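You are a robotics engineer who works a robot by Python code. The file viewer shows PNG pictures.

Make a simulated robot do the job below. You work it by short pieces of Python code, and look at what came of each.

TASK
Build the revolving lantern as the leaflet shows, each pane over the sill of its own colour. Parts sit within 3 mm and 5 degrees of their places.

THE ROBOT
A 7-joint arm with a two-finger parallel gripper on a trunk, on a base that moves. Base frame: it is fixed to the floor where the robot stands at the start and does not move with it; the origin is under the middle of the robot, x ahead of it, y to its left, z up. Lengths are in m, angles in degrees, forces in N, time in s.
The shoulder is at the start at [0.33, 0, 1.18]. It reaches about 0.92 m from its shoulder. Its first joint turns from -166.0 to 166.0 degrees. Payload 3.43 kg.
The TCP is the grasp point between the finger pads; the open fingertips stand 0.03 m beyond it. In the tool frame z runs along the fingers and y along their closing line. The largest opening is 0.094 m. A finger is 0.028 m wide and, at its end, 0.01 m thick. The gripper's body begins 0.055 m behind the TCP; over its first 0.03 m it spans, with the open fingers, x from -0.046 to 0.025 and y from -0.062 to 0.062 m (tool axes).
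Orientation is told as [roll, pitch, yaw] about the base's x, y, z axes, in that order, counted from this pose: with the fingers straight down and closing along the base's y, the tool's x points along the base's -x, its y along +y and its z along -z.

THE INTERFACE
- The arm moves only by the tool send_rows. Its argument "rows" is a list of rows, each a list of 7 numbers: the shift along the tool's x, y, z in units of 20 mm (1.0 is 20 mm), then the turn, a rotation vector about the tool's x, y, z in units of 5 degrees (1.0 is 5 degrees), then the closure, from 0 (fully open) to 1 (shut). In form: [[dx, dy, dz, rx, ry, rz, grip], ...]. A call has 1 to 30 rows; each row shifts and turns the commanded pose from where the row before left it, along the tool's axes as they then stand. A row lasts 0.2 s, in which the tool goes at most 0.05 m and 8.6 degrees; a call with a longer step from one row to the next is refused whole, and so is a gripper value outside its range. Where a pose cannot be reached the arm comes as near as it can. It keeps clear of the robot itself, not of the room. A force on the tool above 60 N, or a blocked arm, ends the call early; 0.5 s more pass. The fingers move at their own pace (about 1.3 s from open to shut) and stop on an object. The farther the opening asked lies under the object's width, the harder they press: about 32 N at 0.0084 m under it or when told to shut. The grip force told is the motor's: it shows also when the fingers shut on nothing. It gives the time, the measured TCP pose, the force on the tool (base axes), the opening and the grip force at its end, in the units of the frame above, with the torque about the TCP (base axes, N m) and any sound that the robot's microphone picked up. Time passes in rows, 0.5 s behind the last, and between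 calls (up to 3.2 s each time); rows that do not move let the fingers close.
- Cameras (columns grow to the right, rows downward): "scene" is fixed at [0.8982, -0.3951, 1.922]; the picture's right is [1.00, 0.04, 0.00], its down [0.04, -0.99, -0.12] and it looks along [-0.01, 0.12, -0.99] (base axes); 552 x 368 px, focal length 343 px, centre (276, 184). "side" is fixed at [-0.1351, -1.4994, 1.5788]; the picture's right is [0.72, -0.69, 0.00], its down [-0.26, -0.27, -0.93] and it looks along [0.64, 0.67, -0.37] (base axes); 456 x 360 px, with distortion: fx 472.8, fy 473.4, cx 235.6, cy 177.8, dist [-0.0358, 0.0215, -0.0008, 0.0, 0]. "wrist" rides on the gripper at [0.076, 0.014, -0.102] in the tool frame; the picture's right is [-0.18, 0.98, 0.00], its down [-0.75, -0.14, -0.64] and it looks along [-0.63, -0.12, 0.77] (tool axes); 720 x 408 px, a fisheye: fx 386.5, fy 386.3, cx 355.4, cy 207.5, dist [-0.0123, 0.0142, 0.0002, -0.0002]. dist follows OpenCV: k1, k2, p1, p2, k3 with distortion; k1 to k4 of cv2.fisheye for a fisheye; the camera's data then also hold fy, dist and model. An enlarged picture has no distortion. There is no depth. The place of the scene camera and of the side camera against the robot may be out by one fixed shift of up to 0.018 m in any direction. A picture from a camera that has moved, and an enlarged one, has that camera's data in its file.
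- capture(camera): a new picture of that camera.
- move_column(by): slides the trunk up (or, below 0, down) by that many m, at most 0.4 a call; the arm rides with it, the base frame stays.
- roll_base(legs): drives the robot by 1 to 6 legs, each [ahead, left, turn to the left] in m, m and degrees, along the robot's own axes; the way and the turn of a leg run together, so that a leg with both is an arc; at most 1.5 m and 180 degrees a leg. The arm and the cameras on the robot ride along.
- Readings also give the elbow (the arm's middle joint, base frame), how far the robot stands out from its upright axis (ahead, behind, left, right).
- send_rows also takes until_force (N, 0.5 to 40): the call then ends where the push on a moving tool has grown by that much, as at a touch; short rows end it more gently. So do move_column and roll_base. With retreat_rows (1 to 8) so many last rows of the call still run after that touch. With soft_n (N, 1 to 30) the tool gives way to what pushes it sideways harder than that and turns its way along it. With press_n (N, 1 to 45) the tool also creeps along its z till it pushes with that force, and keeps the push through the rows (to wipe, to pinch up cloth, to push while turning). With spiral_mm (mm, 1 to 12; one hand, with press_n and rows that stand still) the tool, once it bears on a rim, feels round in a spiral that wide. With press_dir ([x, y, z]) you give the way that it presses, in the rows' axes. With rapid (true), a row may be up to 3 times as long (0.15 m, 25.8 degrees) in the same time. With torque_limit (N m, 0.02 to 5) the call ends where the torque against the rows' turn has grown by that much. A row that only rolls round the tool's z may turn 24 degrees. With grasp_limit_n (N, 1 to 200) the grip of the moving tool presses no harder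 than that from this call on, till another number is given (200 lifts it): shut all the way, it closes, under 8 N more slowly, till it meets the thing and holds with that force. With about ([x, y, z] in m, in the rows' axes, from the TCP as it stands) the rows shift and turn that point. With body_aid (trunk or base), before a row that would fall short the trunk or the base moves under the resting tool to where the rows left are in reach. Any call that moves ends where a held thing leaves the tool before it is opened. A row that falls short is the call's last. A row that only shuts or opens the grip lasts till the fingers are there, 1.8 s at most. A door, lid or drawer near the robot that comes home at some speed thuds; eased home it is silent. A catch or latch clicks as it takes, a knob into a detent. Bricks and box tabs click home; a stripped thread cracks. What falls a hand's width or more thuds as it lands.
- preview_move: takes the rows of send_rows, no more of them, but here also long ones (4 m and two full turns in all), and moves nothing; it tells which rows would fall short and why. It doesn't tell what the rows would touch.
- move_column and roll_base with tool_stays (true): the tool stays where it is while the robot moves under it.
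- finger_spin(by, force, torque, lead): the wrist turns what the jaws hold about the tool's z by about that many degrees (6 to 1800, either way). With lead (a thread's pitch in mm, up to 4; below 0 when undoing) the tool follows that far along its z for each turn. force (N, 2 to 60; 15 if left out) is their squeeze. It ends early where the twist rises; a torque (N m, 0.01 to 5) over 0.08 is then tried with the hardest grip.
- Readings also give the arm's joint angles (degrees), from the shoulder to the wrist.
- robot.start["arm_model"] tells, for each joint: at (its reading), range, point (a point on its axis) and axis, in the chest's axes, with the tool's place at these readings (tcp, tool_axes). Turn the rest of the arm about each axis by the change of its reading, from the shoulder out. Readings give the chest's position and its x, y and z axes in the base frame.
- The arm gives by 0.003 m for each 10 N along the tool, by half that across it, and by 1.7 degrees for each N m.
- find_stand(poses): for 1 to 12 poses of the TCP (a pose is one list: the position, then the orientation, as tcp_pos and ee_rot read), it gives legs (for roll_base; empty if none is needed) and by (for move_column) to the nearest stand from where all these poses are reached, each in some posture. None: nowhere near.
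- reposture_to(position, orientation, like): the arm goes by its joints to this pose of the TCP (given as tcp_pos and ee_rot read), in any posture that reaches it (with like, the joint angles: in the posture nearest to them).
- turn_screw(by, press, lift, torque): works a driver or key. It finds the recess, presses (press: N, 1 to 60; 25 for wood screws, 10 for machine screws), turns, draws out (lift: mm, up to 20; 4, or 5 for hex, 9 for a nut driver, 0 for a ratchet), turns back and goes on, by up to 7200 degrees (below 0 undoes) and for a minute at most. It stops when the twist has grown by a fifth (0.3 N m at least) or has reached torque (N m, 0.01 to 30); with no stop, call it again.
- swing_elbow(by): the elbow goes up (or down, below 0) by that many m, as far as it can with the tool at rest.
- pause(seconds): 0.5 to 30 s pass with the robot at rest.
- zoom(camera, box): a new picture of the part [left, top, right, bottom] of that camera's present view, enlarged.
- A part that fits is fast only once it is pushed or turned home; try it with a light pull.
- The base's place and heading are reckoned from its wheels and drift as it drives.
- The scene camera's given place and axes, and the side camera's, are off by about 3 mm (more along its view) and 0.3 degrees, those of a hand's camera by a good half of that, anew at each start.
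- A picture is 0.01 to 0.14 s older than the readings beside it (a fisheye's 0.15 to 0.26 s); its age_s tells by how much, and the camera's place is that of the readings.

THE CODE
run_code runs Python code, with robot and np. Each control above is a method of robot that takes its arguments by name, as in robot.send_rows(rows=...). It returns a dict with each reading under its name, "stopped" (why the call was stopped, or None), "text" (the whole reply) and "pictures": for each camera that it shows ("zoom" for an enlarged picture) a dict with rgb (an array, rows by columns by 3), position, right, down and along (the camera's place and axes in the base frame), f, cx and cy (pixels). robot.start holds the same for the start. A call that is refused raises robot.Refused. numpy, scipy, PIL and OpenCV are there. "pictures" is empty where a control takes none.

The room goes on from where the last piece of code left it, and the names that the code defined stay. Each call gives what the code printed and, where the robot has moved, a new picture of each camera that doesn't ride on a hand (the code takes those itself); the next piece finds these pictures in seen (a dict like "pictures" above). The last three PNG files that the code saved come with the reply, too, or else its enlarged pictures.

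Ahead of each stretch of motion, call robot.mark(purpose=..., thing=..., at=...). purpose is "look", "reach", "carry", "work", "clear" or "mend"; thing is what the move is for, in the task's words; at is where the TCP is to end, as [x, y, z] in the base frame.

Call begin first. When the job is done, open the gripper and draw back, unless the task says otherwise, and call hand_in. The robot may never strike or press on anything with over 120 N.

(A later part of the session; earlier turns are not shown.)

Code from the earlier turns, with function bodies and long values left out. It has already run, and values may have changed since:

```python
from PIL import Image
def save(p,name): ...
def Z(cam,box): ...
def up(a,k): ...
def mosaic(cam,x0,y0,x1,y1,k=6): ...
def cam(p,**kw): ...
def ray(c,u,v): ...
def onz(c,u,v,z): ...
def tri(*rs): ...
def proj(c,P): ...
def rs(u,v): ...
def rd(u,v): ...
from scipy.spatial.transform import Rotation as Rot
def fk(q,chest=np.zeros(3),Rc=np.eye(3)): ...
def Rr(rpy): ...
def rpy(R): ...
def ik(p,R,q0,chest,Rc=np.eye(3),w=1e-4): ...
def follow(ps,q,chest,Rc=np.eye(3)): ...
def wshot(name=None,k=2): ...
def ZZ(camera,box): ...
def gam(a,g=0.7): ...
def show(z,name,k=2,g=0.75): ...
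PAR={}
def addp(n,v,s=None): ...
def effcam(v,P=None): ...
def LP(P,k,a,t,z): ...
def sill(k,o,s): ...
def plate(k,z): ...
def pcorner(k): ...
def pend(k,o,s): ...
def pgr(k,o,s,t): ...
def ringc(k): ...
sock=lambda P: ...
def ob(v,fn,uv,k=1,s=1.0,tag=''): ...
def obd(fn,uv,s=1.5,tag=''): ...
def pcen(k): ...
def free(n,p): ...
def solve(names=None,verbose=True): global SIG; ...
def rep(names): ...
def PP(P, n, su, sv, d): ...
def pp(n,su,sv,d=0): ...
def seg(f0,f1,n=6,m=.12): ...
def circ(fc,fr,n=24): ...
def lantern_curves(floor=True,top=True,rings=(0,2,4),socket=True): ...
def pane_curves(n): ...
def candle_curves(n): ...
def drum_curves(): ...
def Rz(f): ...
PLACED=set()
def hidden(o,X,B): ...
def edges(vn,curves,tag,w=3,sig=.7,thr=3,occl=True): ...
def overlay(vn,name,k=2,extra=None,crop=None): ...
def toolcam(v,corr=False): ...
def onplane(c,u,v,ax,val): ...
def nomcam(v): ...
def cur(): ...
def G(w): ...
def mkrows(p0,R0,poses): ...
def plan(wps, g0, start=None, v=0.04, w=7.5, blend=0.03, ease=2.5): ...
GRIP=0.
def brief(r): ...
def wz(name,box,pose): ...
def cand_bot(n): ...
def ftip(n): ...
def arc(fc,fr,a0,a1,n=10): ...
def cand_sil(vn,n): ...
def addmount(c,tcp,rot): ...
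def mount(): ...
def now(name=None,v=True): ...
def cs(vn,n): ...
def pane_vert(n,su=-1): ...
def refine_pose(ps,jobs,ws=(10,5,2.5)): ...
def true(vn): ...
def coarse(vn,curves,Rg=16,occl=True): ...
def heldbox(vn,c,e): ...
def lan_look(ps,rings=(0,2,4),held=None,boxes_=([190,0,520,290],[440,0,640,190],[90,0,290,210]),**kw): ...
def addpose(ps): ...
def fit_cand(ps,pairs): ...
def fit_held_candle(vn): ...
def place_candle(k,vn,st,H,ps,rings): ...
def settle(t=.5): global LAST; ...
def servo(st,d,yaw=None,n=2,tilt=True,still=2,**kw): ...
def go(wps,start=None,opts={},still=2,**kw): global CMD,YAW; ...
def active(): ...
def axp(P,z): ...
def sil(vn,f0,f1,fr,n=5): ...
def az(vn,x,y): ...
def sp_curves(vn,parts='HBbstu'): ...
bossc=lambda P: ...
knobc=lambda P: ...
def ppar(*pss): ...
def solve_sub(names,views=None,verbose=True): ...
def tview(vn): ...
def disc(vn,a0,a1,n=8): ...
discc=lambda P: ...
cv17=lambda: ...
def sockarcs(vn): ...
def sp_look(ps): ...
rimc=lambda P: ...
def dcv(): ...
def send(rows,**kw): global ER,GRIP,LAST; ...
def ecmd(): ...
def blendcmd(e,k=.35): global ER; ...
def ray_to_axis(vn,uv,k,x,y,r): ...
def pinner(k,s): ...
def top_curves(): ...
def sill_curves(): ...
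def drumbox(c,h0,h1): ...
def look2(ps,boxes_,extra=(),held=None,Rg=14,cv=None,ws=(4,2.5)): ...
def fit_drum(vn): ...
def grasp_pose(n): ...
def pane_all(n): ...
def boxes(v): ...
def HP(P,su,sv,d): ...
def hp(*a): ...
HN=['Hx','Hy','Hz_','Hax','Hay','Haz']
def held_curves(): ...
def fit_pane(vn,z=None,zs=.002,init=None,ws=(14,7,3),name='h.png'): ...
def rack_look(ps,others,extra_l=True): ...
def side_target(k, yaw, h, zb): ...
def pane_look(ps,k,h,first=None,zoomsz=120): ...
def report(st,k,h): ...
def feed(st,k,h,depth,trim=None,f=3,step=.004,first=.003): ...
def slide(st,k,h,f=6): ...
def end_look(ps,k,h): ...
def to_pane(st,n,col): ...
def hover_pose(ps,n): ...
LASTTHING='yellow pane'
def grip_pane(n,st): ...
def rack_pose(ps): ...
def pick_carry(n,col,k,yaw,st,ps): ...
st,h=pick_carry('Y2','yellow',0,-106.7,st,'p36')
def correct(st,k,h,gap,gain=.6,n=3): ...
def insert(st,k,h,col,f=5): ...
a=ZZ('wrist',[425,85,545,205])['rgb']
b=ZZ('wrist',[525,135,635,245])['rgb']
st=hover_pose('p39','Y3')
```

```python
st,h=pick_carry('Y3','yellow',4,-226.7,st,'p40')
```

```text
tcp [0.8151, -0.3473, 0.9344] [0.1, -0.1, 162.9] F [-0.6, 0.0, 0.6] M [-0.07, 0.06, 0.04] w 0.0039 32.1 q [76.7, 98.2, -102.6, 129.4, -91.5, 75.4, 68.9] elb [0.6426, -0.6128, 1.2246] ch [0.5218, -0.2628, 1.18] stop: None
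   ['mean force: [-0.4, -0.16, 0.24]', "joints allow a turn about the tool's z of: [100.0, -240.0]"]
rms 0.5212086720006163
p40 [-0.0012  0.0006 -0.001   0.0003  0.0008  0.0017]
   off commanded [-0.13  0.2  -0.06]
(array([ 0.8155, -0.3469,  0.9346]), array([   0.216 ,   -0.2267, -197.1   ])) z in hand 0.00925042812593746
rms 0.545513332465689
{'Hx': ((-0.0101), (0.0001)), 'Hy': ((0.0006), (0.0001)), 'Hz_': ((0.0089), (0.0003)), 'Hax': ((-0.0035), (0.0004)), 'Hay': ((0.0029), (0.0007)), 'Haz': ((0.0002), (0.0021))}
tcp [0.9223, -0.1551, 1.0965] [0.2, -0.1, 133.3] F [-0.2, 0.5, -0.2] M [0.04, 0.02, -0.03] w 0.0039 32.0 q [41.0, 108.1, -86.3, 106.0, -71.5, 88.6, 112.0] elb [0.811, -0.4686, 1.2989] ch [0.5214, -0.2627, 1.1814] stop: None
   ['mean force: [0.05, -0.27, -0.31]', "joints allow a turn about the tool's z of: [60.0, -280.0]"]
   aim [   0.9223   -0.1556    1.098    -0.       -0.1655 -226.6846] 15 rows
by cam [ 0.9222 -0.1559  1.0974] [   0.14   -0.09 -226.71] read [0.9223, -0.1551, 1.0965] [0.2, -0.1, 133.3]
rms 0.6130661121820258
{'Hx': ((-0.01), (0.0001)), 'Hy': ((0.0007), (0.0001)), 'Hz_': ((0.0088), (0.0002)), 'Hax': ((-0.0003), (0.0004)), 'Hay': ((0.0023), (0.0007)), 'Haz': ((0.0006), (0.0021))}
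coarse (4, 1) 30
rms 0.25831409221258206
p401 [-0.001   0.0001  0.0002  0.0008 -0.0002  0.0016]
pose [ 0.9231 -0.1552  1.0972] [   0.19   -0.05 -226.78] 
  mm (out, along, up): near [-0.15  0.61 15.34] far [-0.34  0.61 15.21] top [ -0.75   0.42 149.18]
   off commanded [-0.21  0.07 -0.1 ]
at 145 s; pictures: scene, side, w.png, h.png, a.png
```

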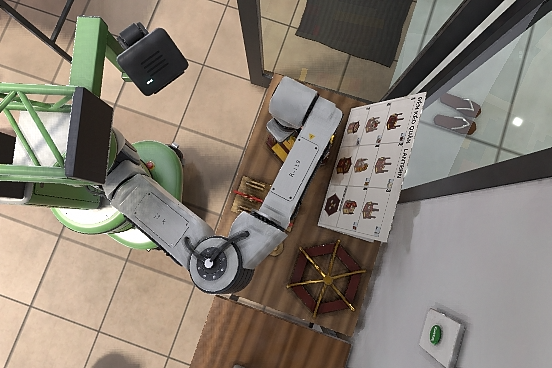

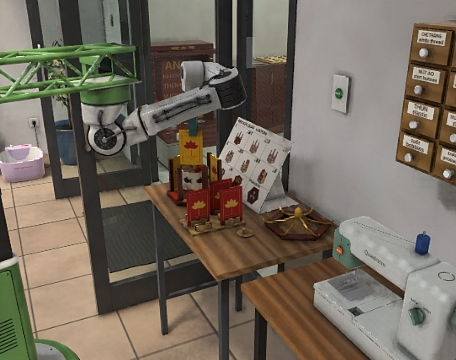

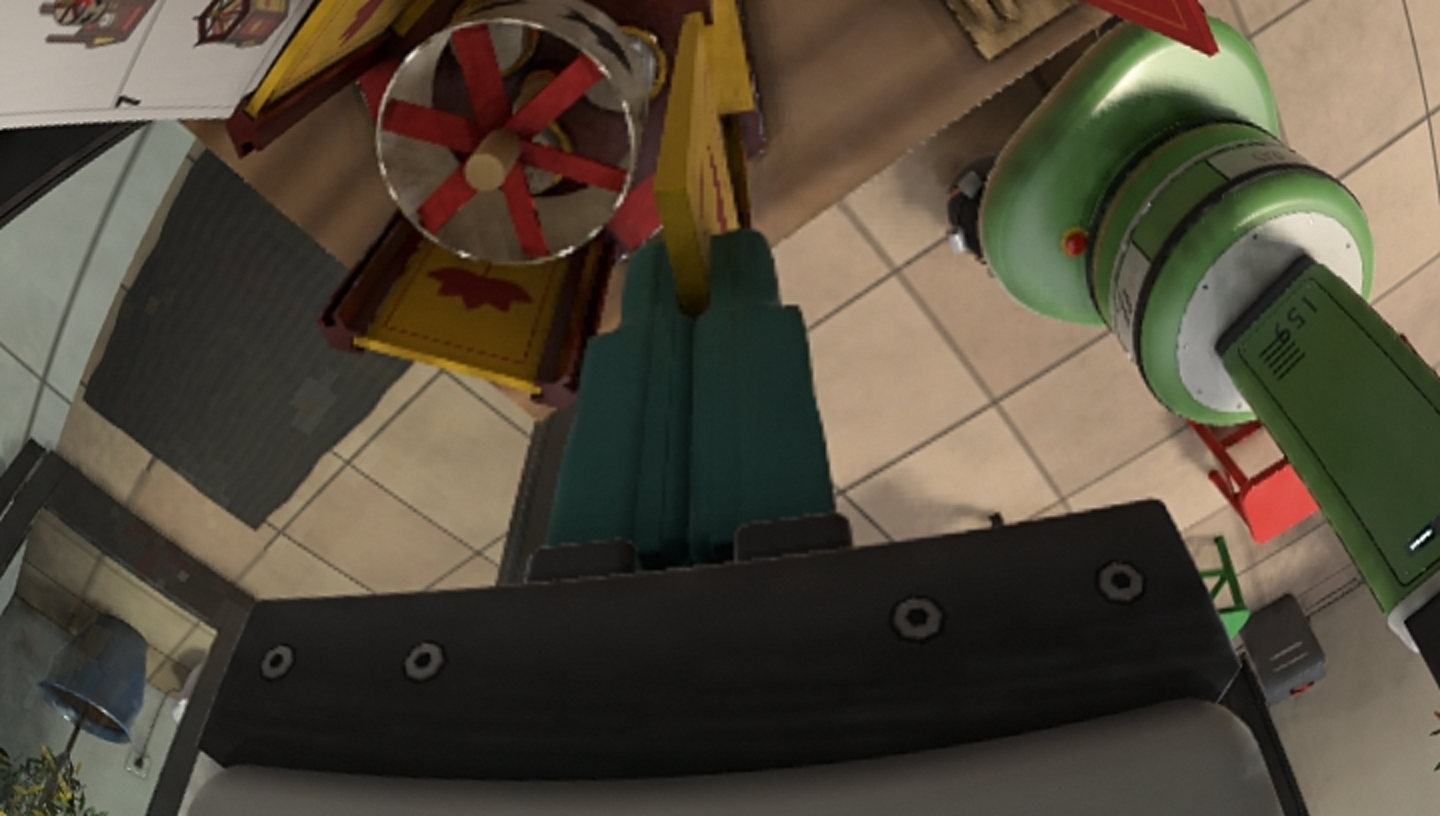

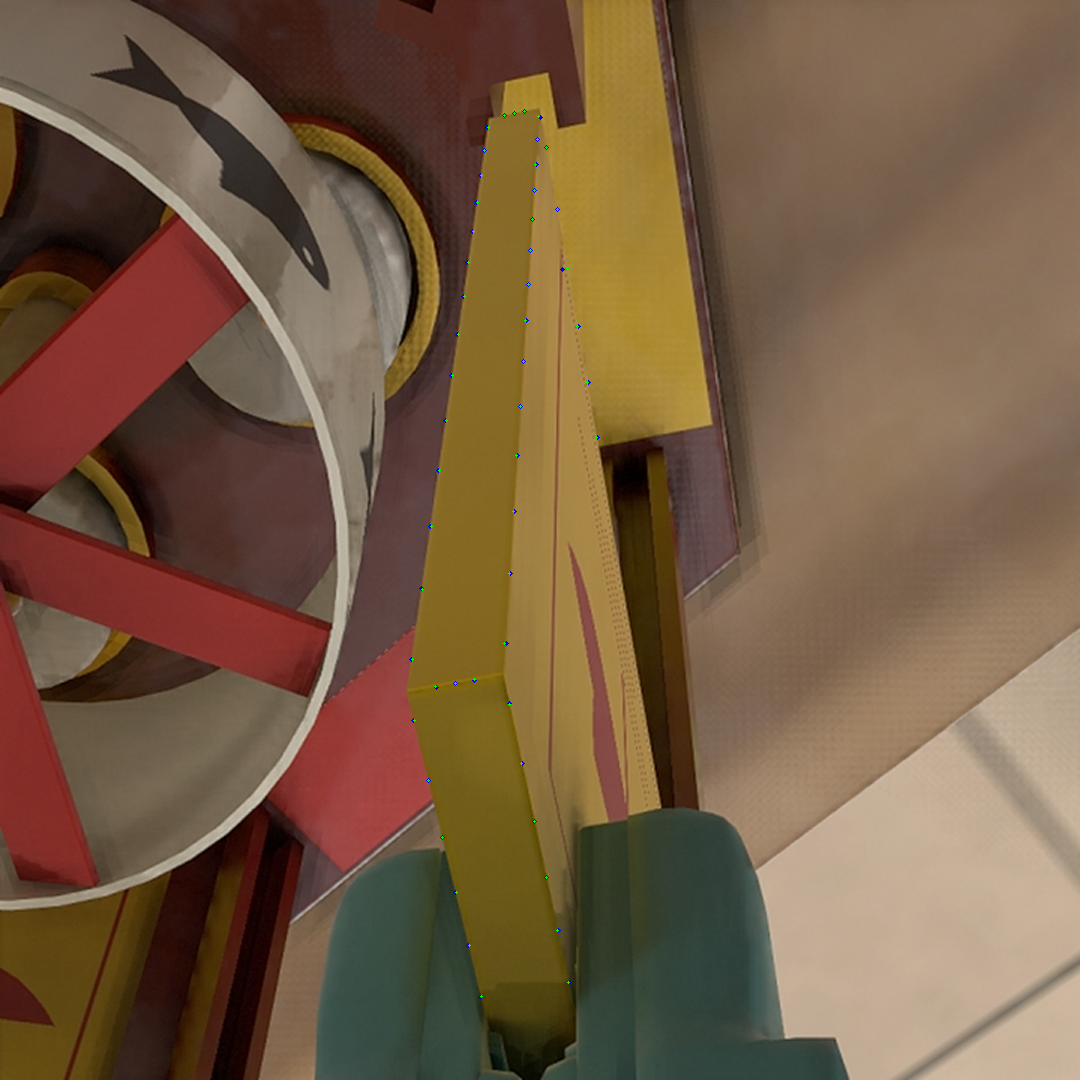

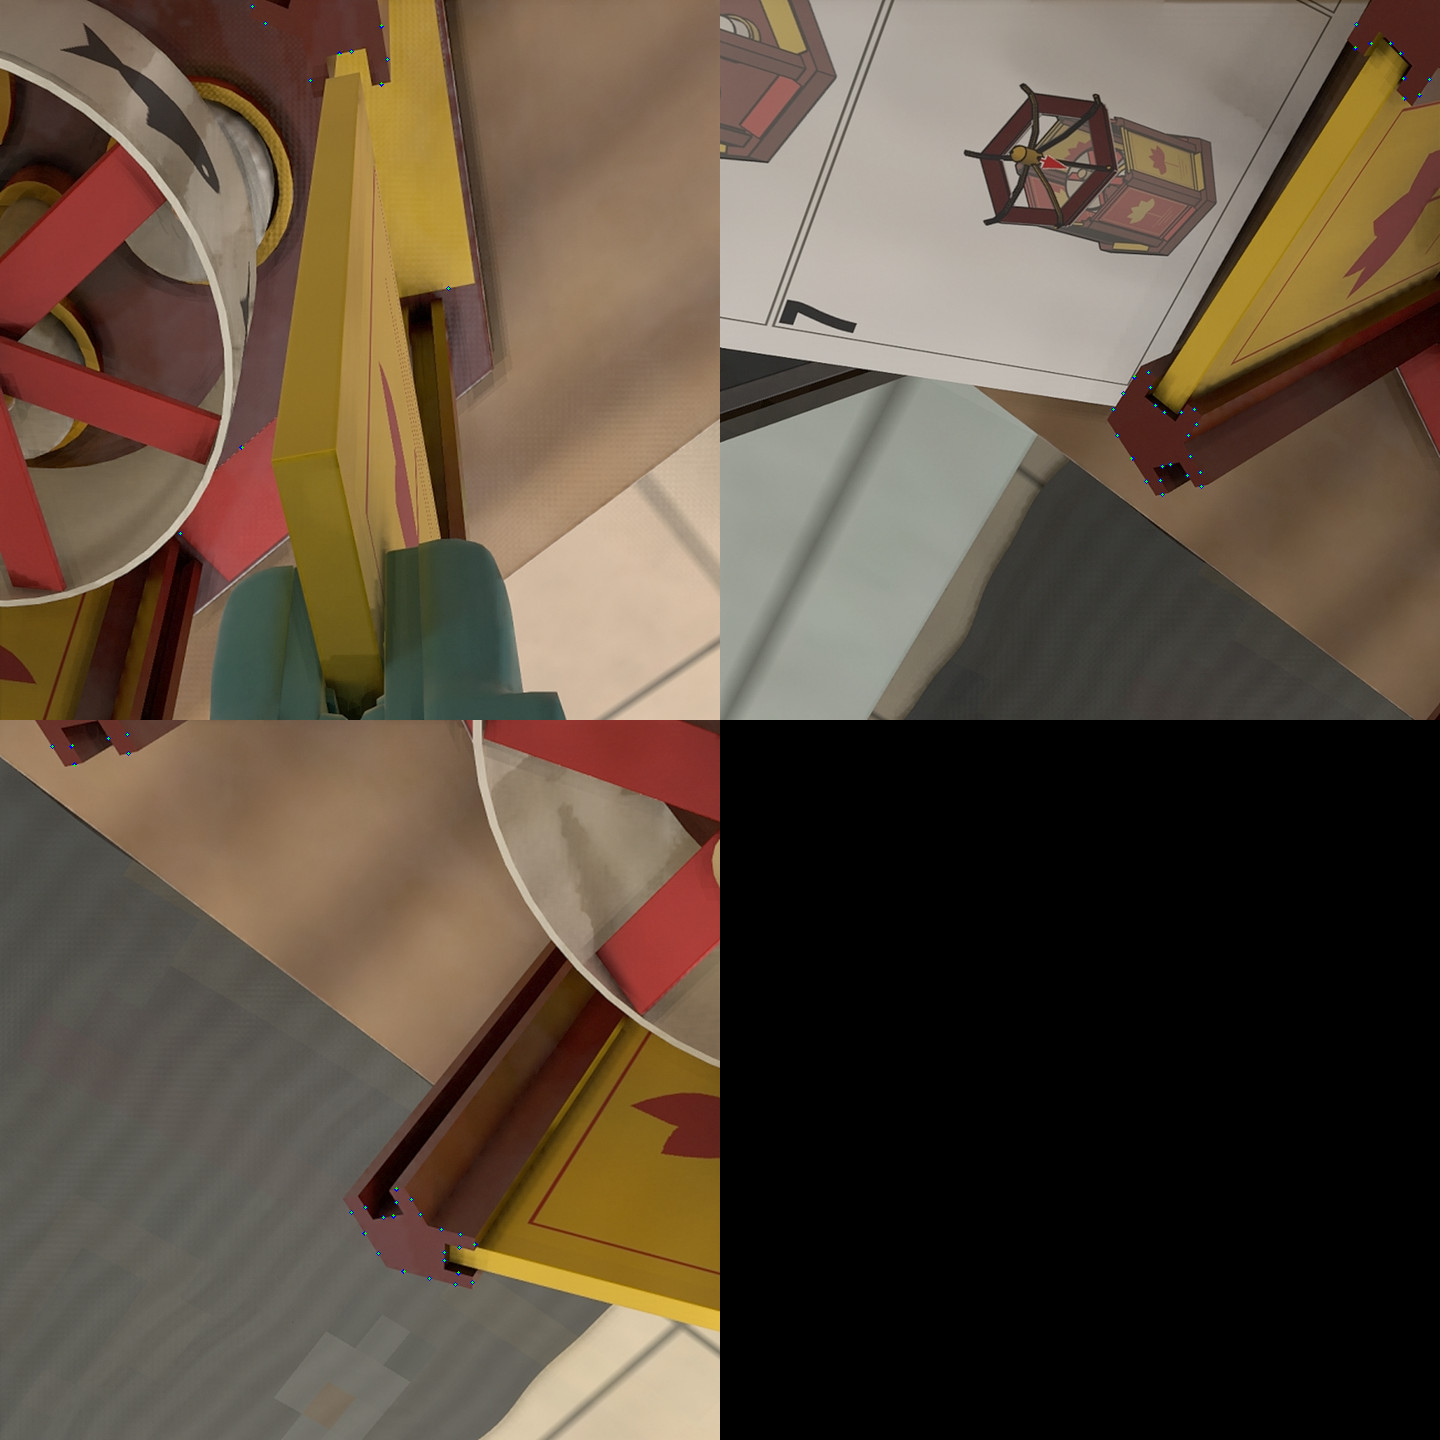

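```python
correct(st,4,h,.008); st,ns=pane_look('p41',4,h)
```

```text
shift mm [-0.36  0.16 -7.27] turn [0. 0. 0.]
tcp [0.9201, -0.1549, 1.0901] [0.2, -0.1, 133.3] F [0.9, -0.1, 0.4] M [-0.02, 0.01, -0.01] w 0.0039 32.3 q [41.0, 107.7, -86.9, 106.6, -72.1, 88.0, 112.3] elb [0.8134, -0.4682, 1.2972] ch [0.5214, -0.2628, 1.1814] stop: None
   ['mean force: [0.31, 0.31, 0.03]', "joints allow a turn about the tool's z of: [60.0, -280.0]"]
coarse (9, -2) 30
rms 0.432970694260122
p41 [-0.0019  0.0006 -0.0001  0.0016  0.0013 -0.001 ]
pose [ 0.9219 -0.1552  1.09  ] [   0.18   -0.07 -226.68] 
  mm (out, along, up): near [ 0.52 -0.24  8.14] far [ 0.48 -0.24  8.04] top [  0.04  -0.4  142.  ]
at 146 s; pictures: scene, side, a.png
```

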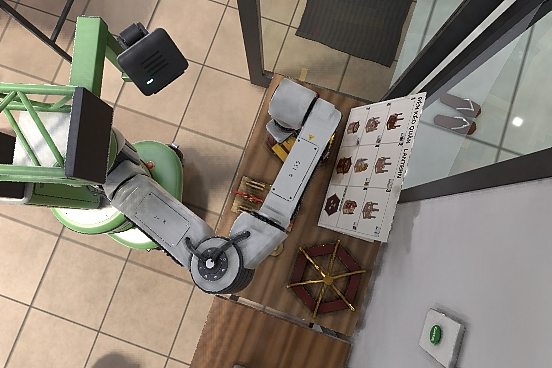

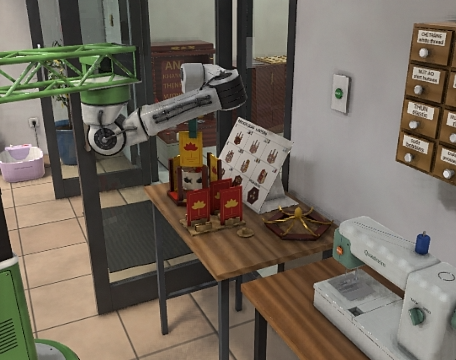

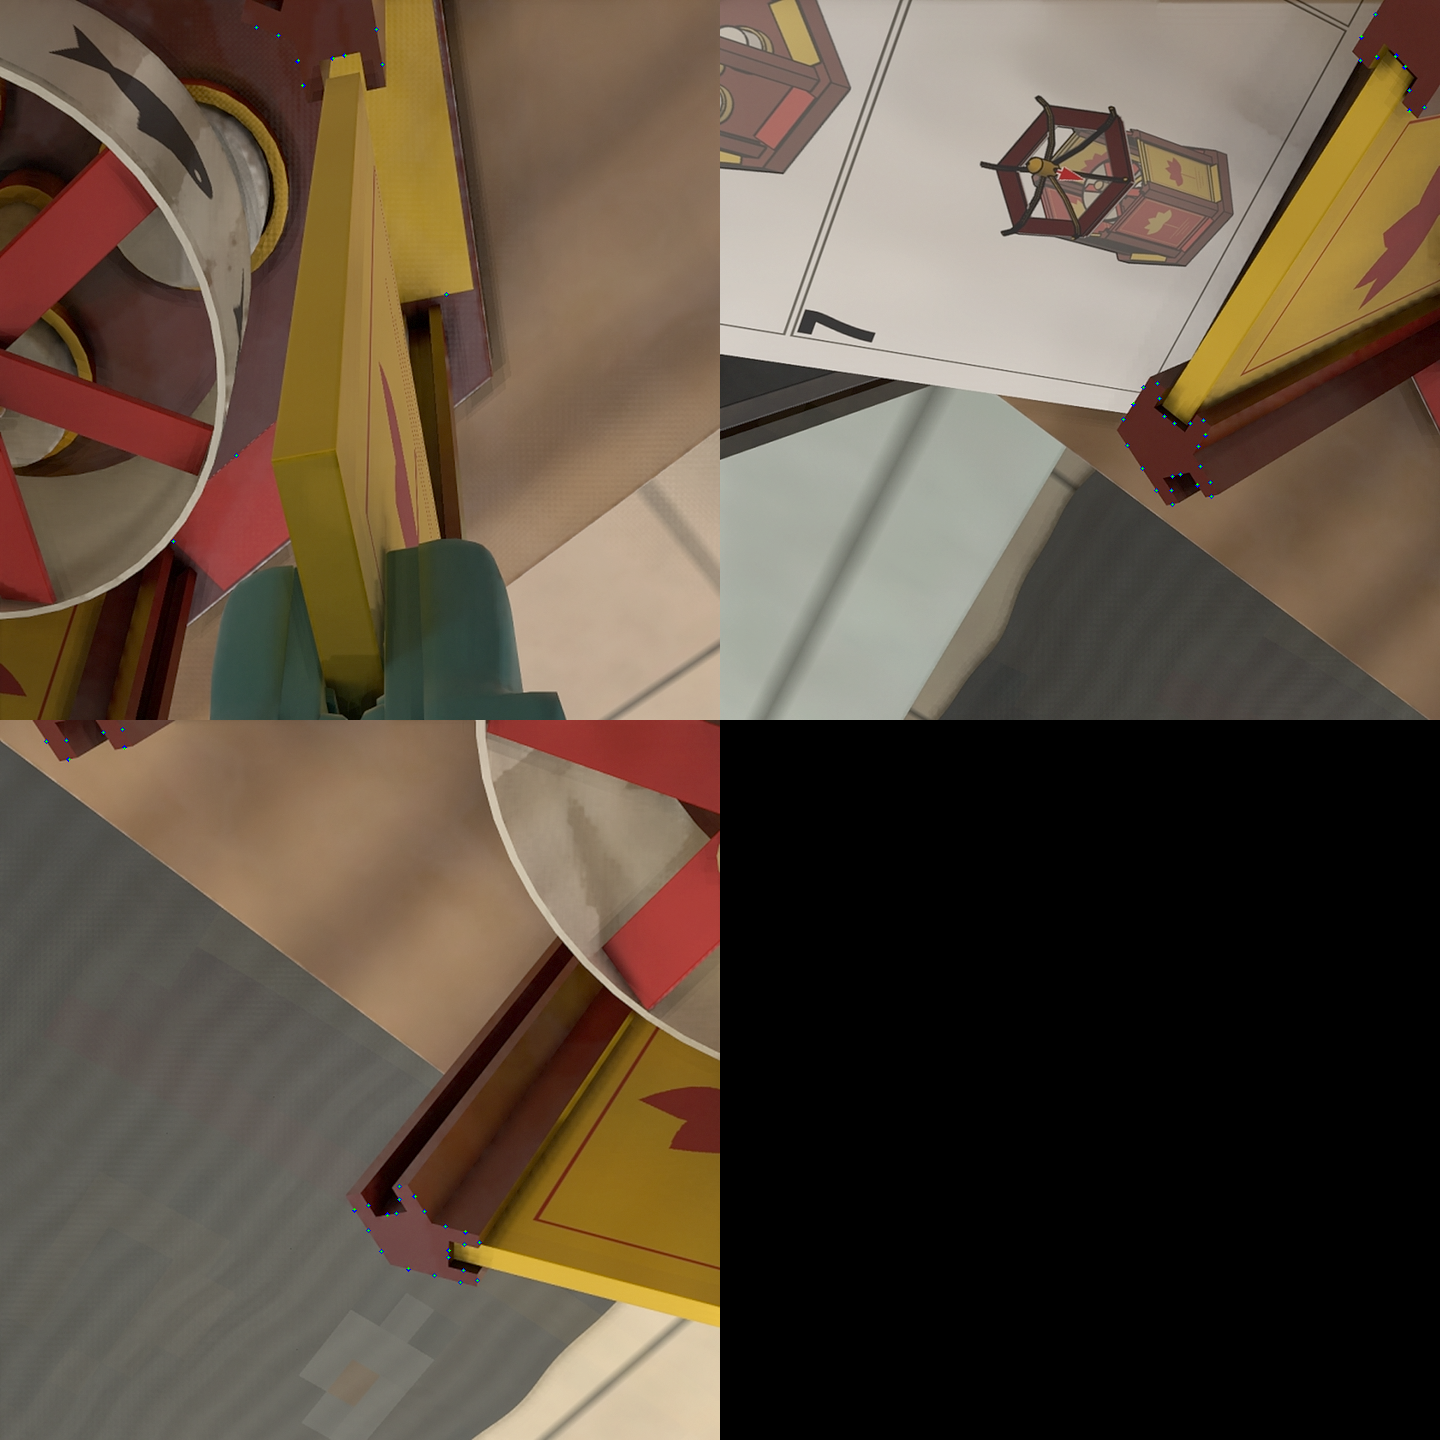

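```python
insert(st,4,h,'yellow'); st=end_look('p42',4,h)
```

```text
pose [ 0.9219 -0.1552  1.09  ] [   0.18   -0.07 -226.68] 
  mm (out, along, up): near [ 0.52 -0.24  8.14] far [ 0.48 -0.24  8.04] top [  0.04  -0.4  142.  ]
   off commanded [-0.12  0.04  0.04]
tcp [0.9217, -0.1561, 0.9468] [0.2, -0.2, 133.3] F [0.2, 0.8, 1.0] M [0.01, 0.03, 0.0] w 0.0039 32.3 q [38.7, 97.1, -100.8, 108.7, -86.4, 77.7, 115.6] elb [0.8325, -0.4646, 1.22] ch [0.5214, -0.2628, 1.1813] stop: stopped in row 30: the force on the tool changed by as much as was asked; the commanded pose now lies on the row's line, as far along as the tool got
   ["joints allow a turn about the tool's z of: [60.0, -280.0]", "stopped in row 30: the force on the tool changed by as much as was asked; the commanded pose now lies on the row's line, as far along as the tool got"]
tcp [0.9216, -0.1561, 0.9469] [0.2, -0.1, 133.3] F [0.4, -0.5, 0.8] M [0.02, 0.03, 0.0] w 0.0039 32.2 q [38.7, 97.1, -100.8, 108.8, -86.5, 77.7, 115.6] elb [0.8325, -0.4646, 1.22] ch [0.5214, -0.2628, 1.1814] stop: None
   ['mean force: [0.13, -0.15, 1.59]']
coarse (6, 0) 25
rms 0.5294515515704894
p42 [-0.0006 -0.0003  0.0006 -0.0001 -0.0005 -0.0026]
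pose [ 0.9225 -0.1551  0.9461] [   0.14   -0.1  -226.69] 
  mm (out, along, up): near [  -0.07    0.   -135.78] far [  -0.12    0.   -135.83] top [-0.46 -0.07 -1.9 ]
at 153 s; pictures: scene, side, w.png, a.png
```

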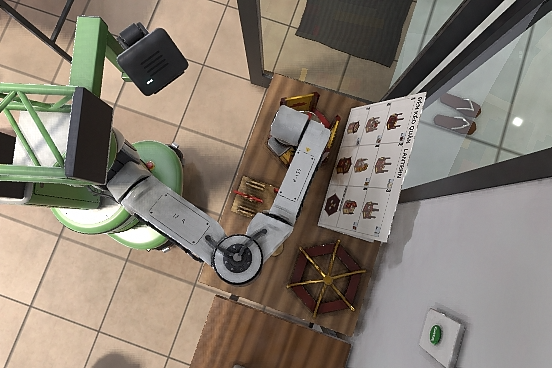

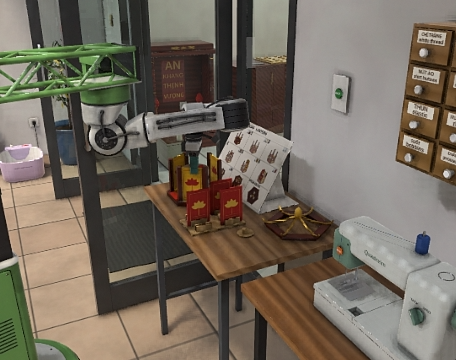

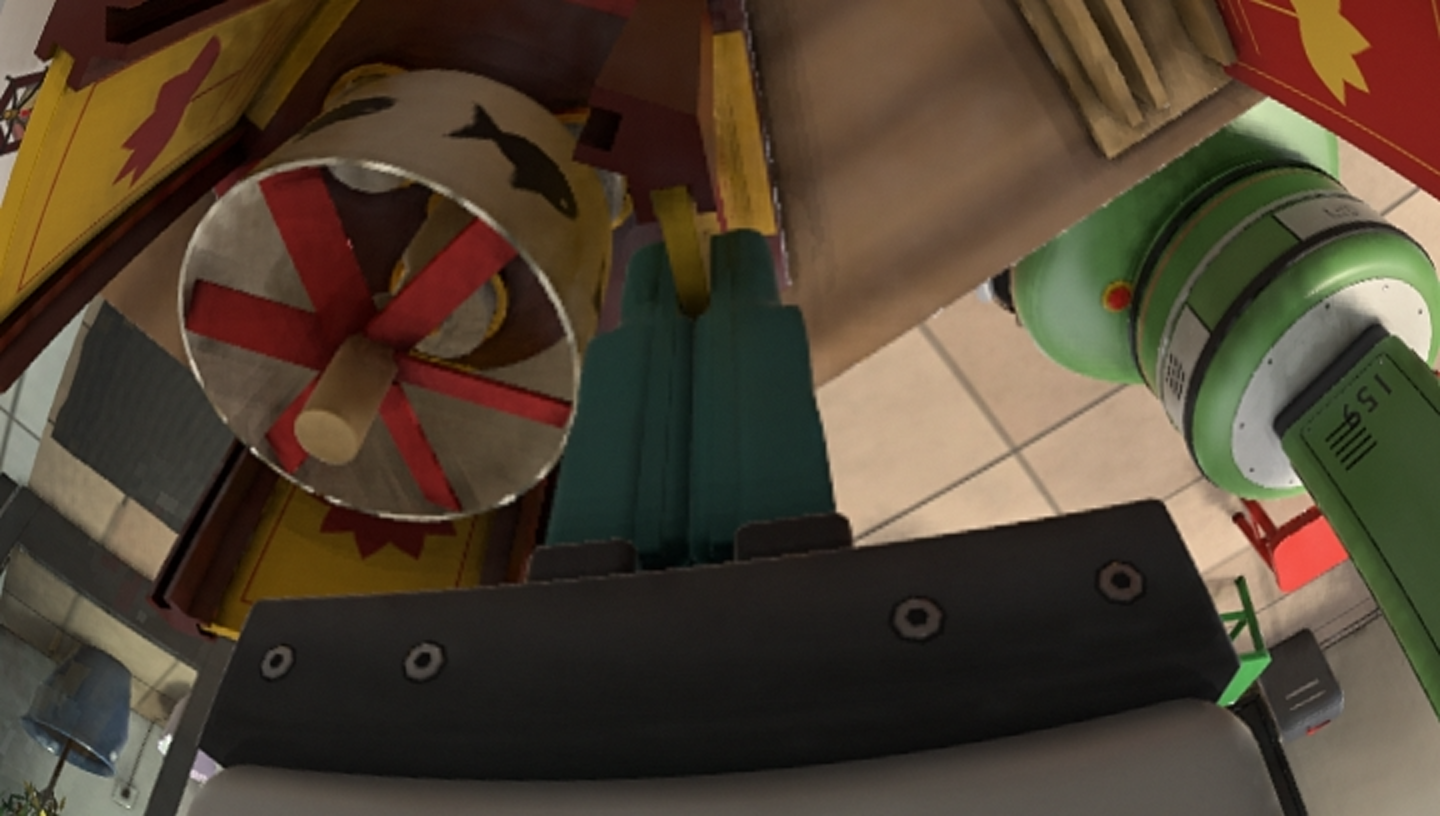

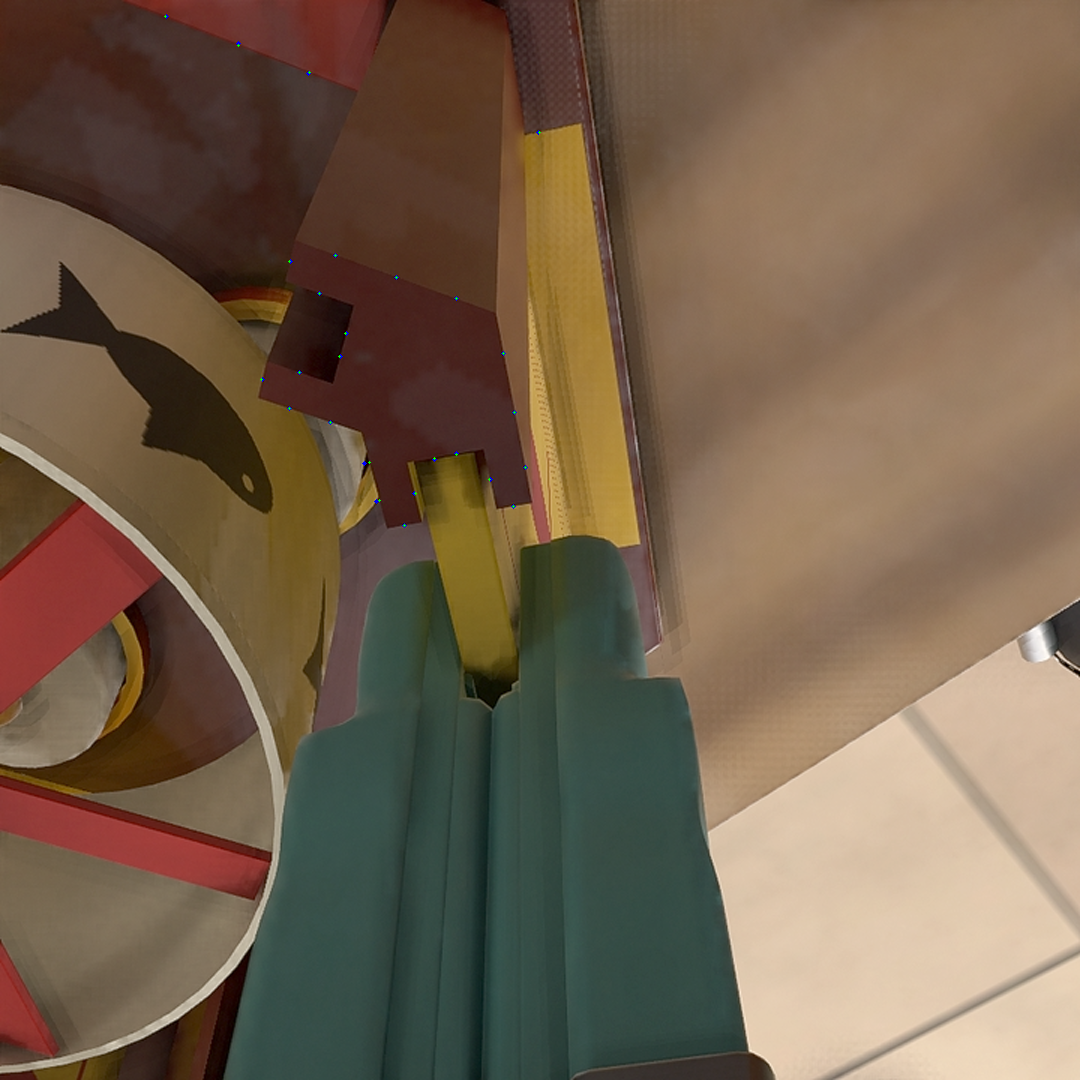

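```python
PLACED.add(4);blendcmd(st[1]);print(LASTTHING,[ (n,grasp_pose(n)) for n in ('R1','R2','R3')])
to_pane(st,'R1','red'); st=hover_pose('p43','R1')
```

```text
off commanded [-0.02  0.02  0.02]
yellow pane [('R1', (array([ 0.9459, -0.2944,  0.9334]), np.float64(-196.9700744786402))), ('R2', (array([ 0.8276, -0.3051,  0.9334]), np.float64(-196.8700747184317))), ('R3', (array([ 0.9198, -0.3798,  0.9334]), np.float64(-196.96210791369316)))]
tcp [0.9213, -0.1547, 0.9459] [0.2, -0.1, 133.3] F [0.1, -0.5, 1.1] M [-0.01, -0.02, 0.0] w 0.0216 0.0 q [38.7, 97.0, -100.8, 108.9, -86.5, 77.6, 115.7] elb [0.8325, -0.4646, 1.22] ch [0.5214, -0.2628, 1.1814] stop: None
   ['mean force: [0.01, 0.31, 0.65]', "joints allow a turn about the tool's z of: [60.0, -280.0]"]
tcp [0.9444, -0.2945, 0.9669] [0.0, 0.0, 163.1] F [0.5, -0.5, -0.1] M [-0.01, -0.01, -0.02] w 0.0257 0.0 q [57.9, 97.0, -97.4, 107.2, -85.5, 80.9, 65.3] elb [0.7482, -0.5557, 1.224] ch [0.5214, -0.2629, 1.1814] stop: None
   ['mean force: [-0.07, -0.24, -0.22]', "joints allow a turn about the tool's z of: [110.0, -230.0]"]
   aim [   0.9459   -0.2944    0.966     0.        0.     -196.9701] 10 rows
coarse (1, -3) 33
rms 0.7002644342466958
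   off commanded [-0.04 -0.    0.14]
(array([ 0.9444, -0.2943,  0.9673]), array([   0.0409,    0.0168, -196.8252])) to grasp [ 0.0015 -0.0001 -0.0339]
at 156 s; pictures: scene, side, w.png, a.png
```

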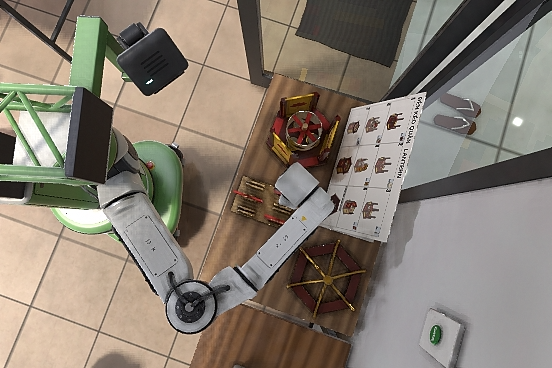

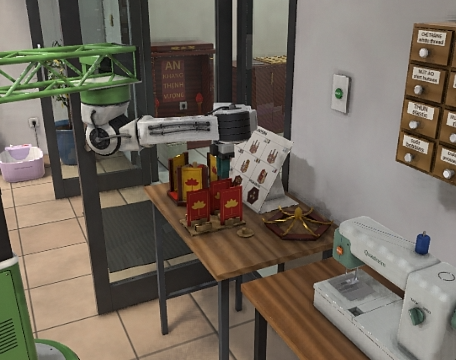

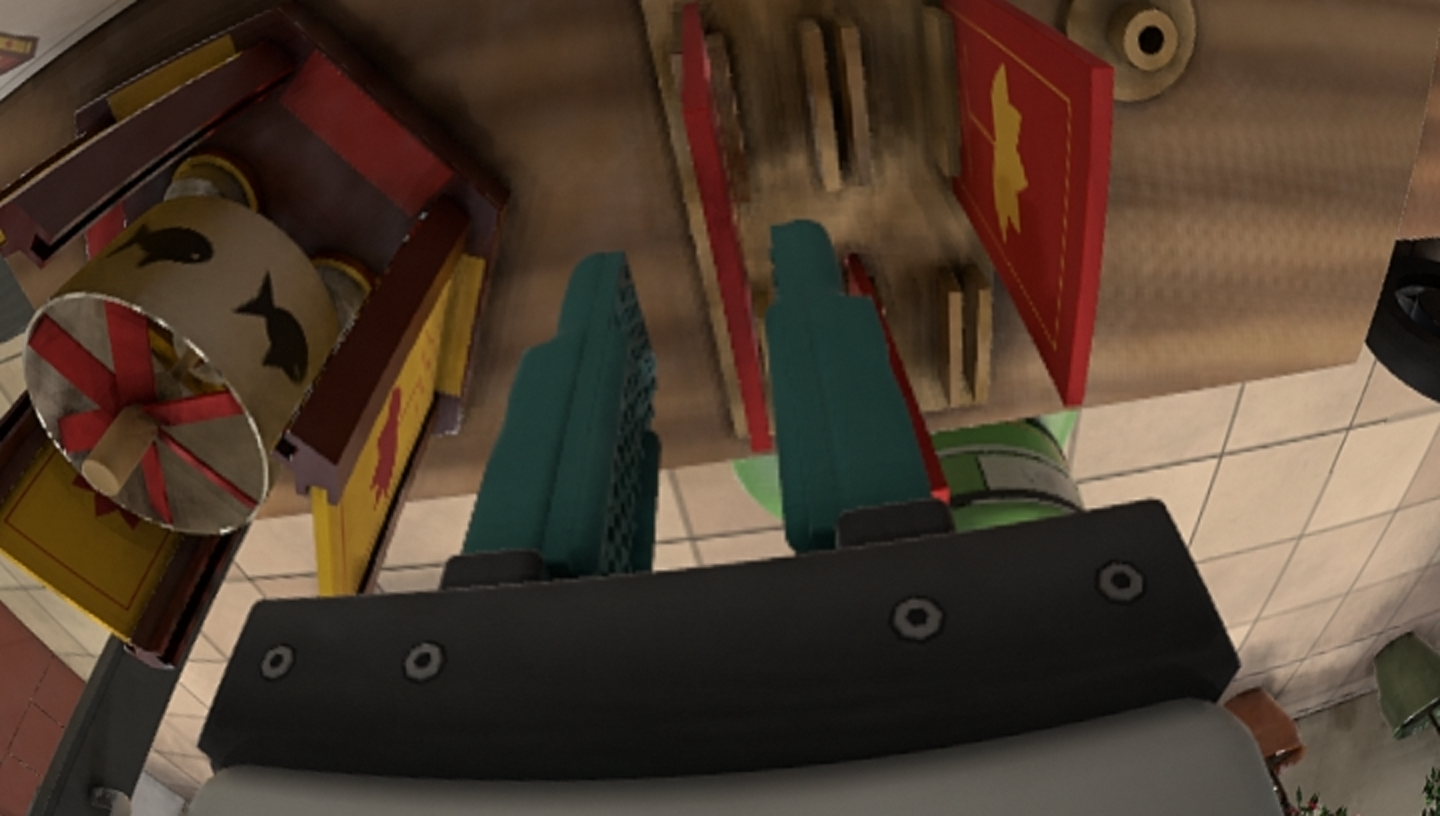

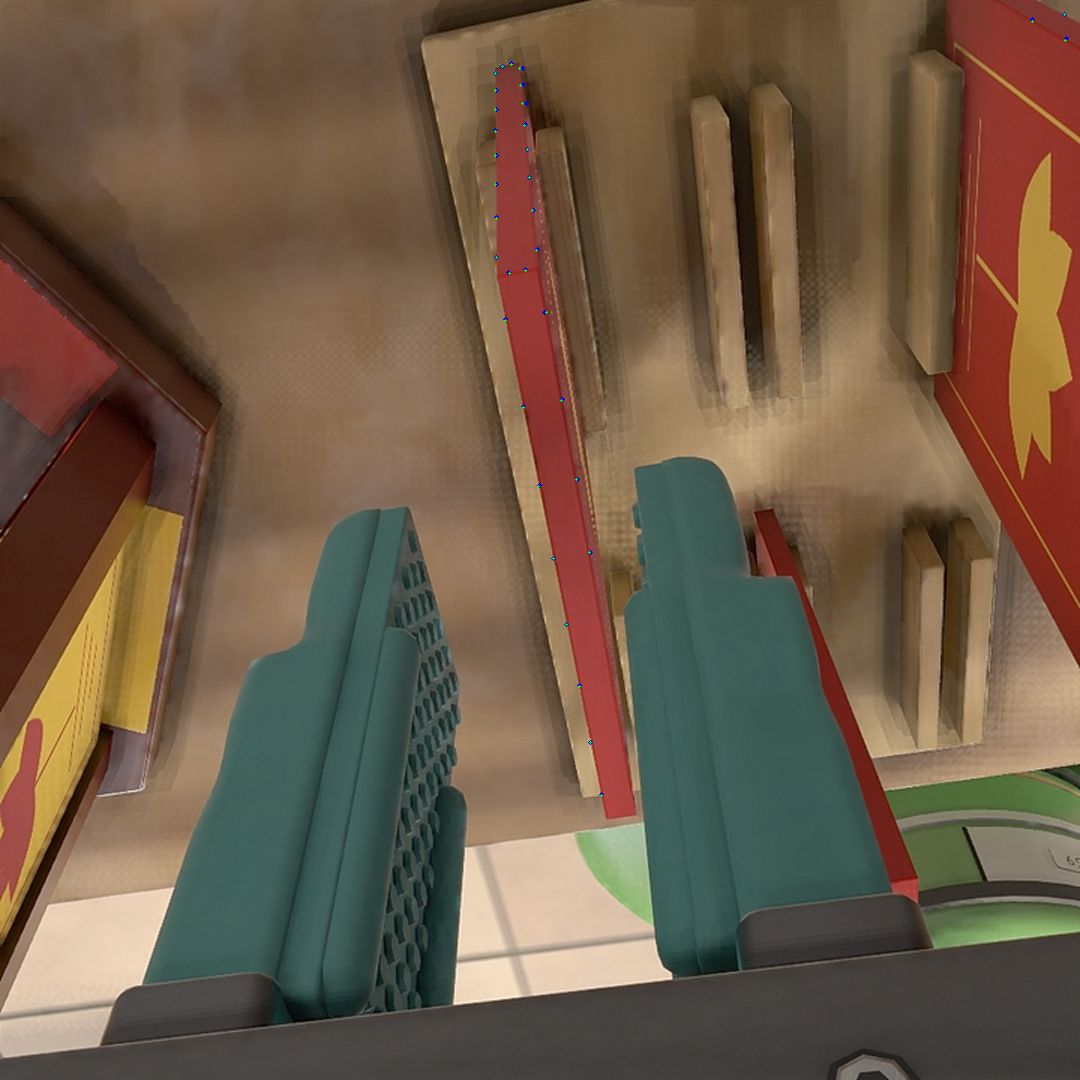

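```python
st,h=pick_carry('R1','red',1,-226.7,st,'p44')
```

```text
tcp [0.9469, -0.294, 0.9327] [0.0, 0.0, 163.1] F [0.3, 0.4, -0.1] M [-0.01, 0.02, 0.03] w 0.0036 32.1 q [57.1, 94.3, -100.6, 106.4, -88.9, 78.7, 65.6] elb [0.7525, -0.5535, 1.2007] ch [0.5214, -0.2628, 1.1814] stop: None
   ['mean force: [0.03, 0.07, -0.24]', "joints allow a turn about the tool's z of: [110.0, -230.0]"]
rms 0.6341917868360026
p44 [ 0.0002 -0.0005  0.0004 -0.0016  0.0004  0.0017]
   off commanded [-0.01  0.05 -0.04]
(array([ 0.9461, -0.294 ,  0.9326]), array([   0.0386,   -0.0379, -196.9577])) z in hand 0.0072290391354935535
rms 0.6178077678122939
{'Hx': ((-0.0098), (0.0001)), 'Hy': ((0.0007), (0.0001)), 'Hz_': ((0.0069), (0.0003)), 'Hax': ((0.0007), (0.0004)), 'Hay': ((0.0), (0.0007)), 'Haz': ((0.0023), (0.0021))}
tcp [1.0486, -0.0347, 1.0953] [0.0, 0.1, 133.4] F [0.2, -0.1, -0.7] M [-0.03, -0.01, 0.01] w 0.0036 31.7 q [14.4, 108.9, -99.0, 69.2, -69.3, 88.7, 99.6] elb [0.8725, -0.3158, 1.295] ch [0.5214, -0.2627, 1.1809] stop: None
   ['mean force: [0.66, 0.09, -0.79]', "joints allow a turn about the tool's z of: [70.0, -270.0]"]
   aim [   1.0501   -0.0346    1.0961   -0.       -0.0001 -226.6251] 17 rows
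by cam [ 1.0484 -0.0341  1.0959] [  -0.02    0.03 -226.67] read [1.0486, -0.0347, 1.0953] [0.0, 0.1, 133.4]
rms 0.6477859176783449
{'Hx': ((-0.0097), (0.0001)), 'Hy': ((0.0007), (0.0001)), 'Hz_': ((0.0068), (0.0002)), 'Hax': ((0.0001), (0.0004)), 'Hay': ((0.0004), (0.0007)), 'Haz': ((0.0029), (0.0021))}
coarse (-2, 6) 22
rms 0.43489786589928286
p441 [-0.0002 -0.0007 -0.0003  0.001   0.0016  0.0004]
pose [ 1.0488 -0.0348  1.0956] [   0.07    0.07 -226.63] 
  mm (out, along, up): near [-1.3   0.48 15.73] far [-1.14  0.48 15.6 ] top [ -1.07   0.68 149.58]
   off commanded [-0.1   0.01 -0.  ]
at 162 s; pictures: scene, side, w.png, h.png, a.png
```

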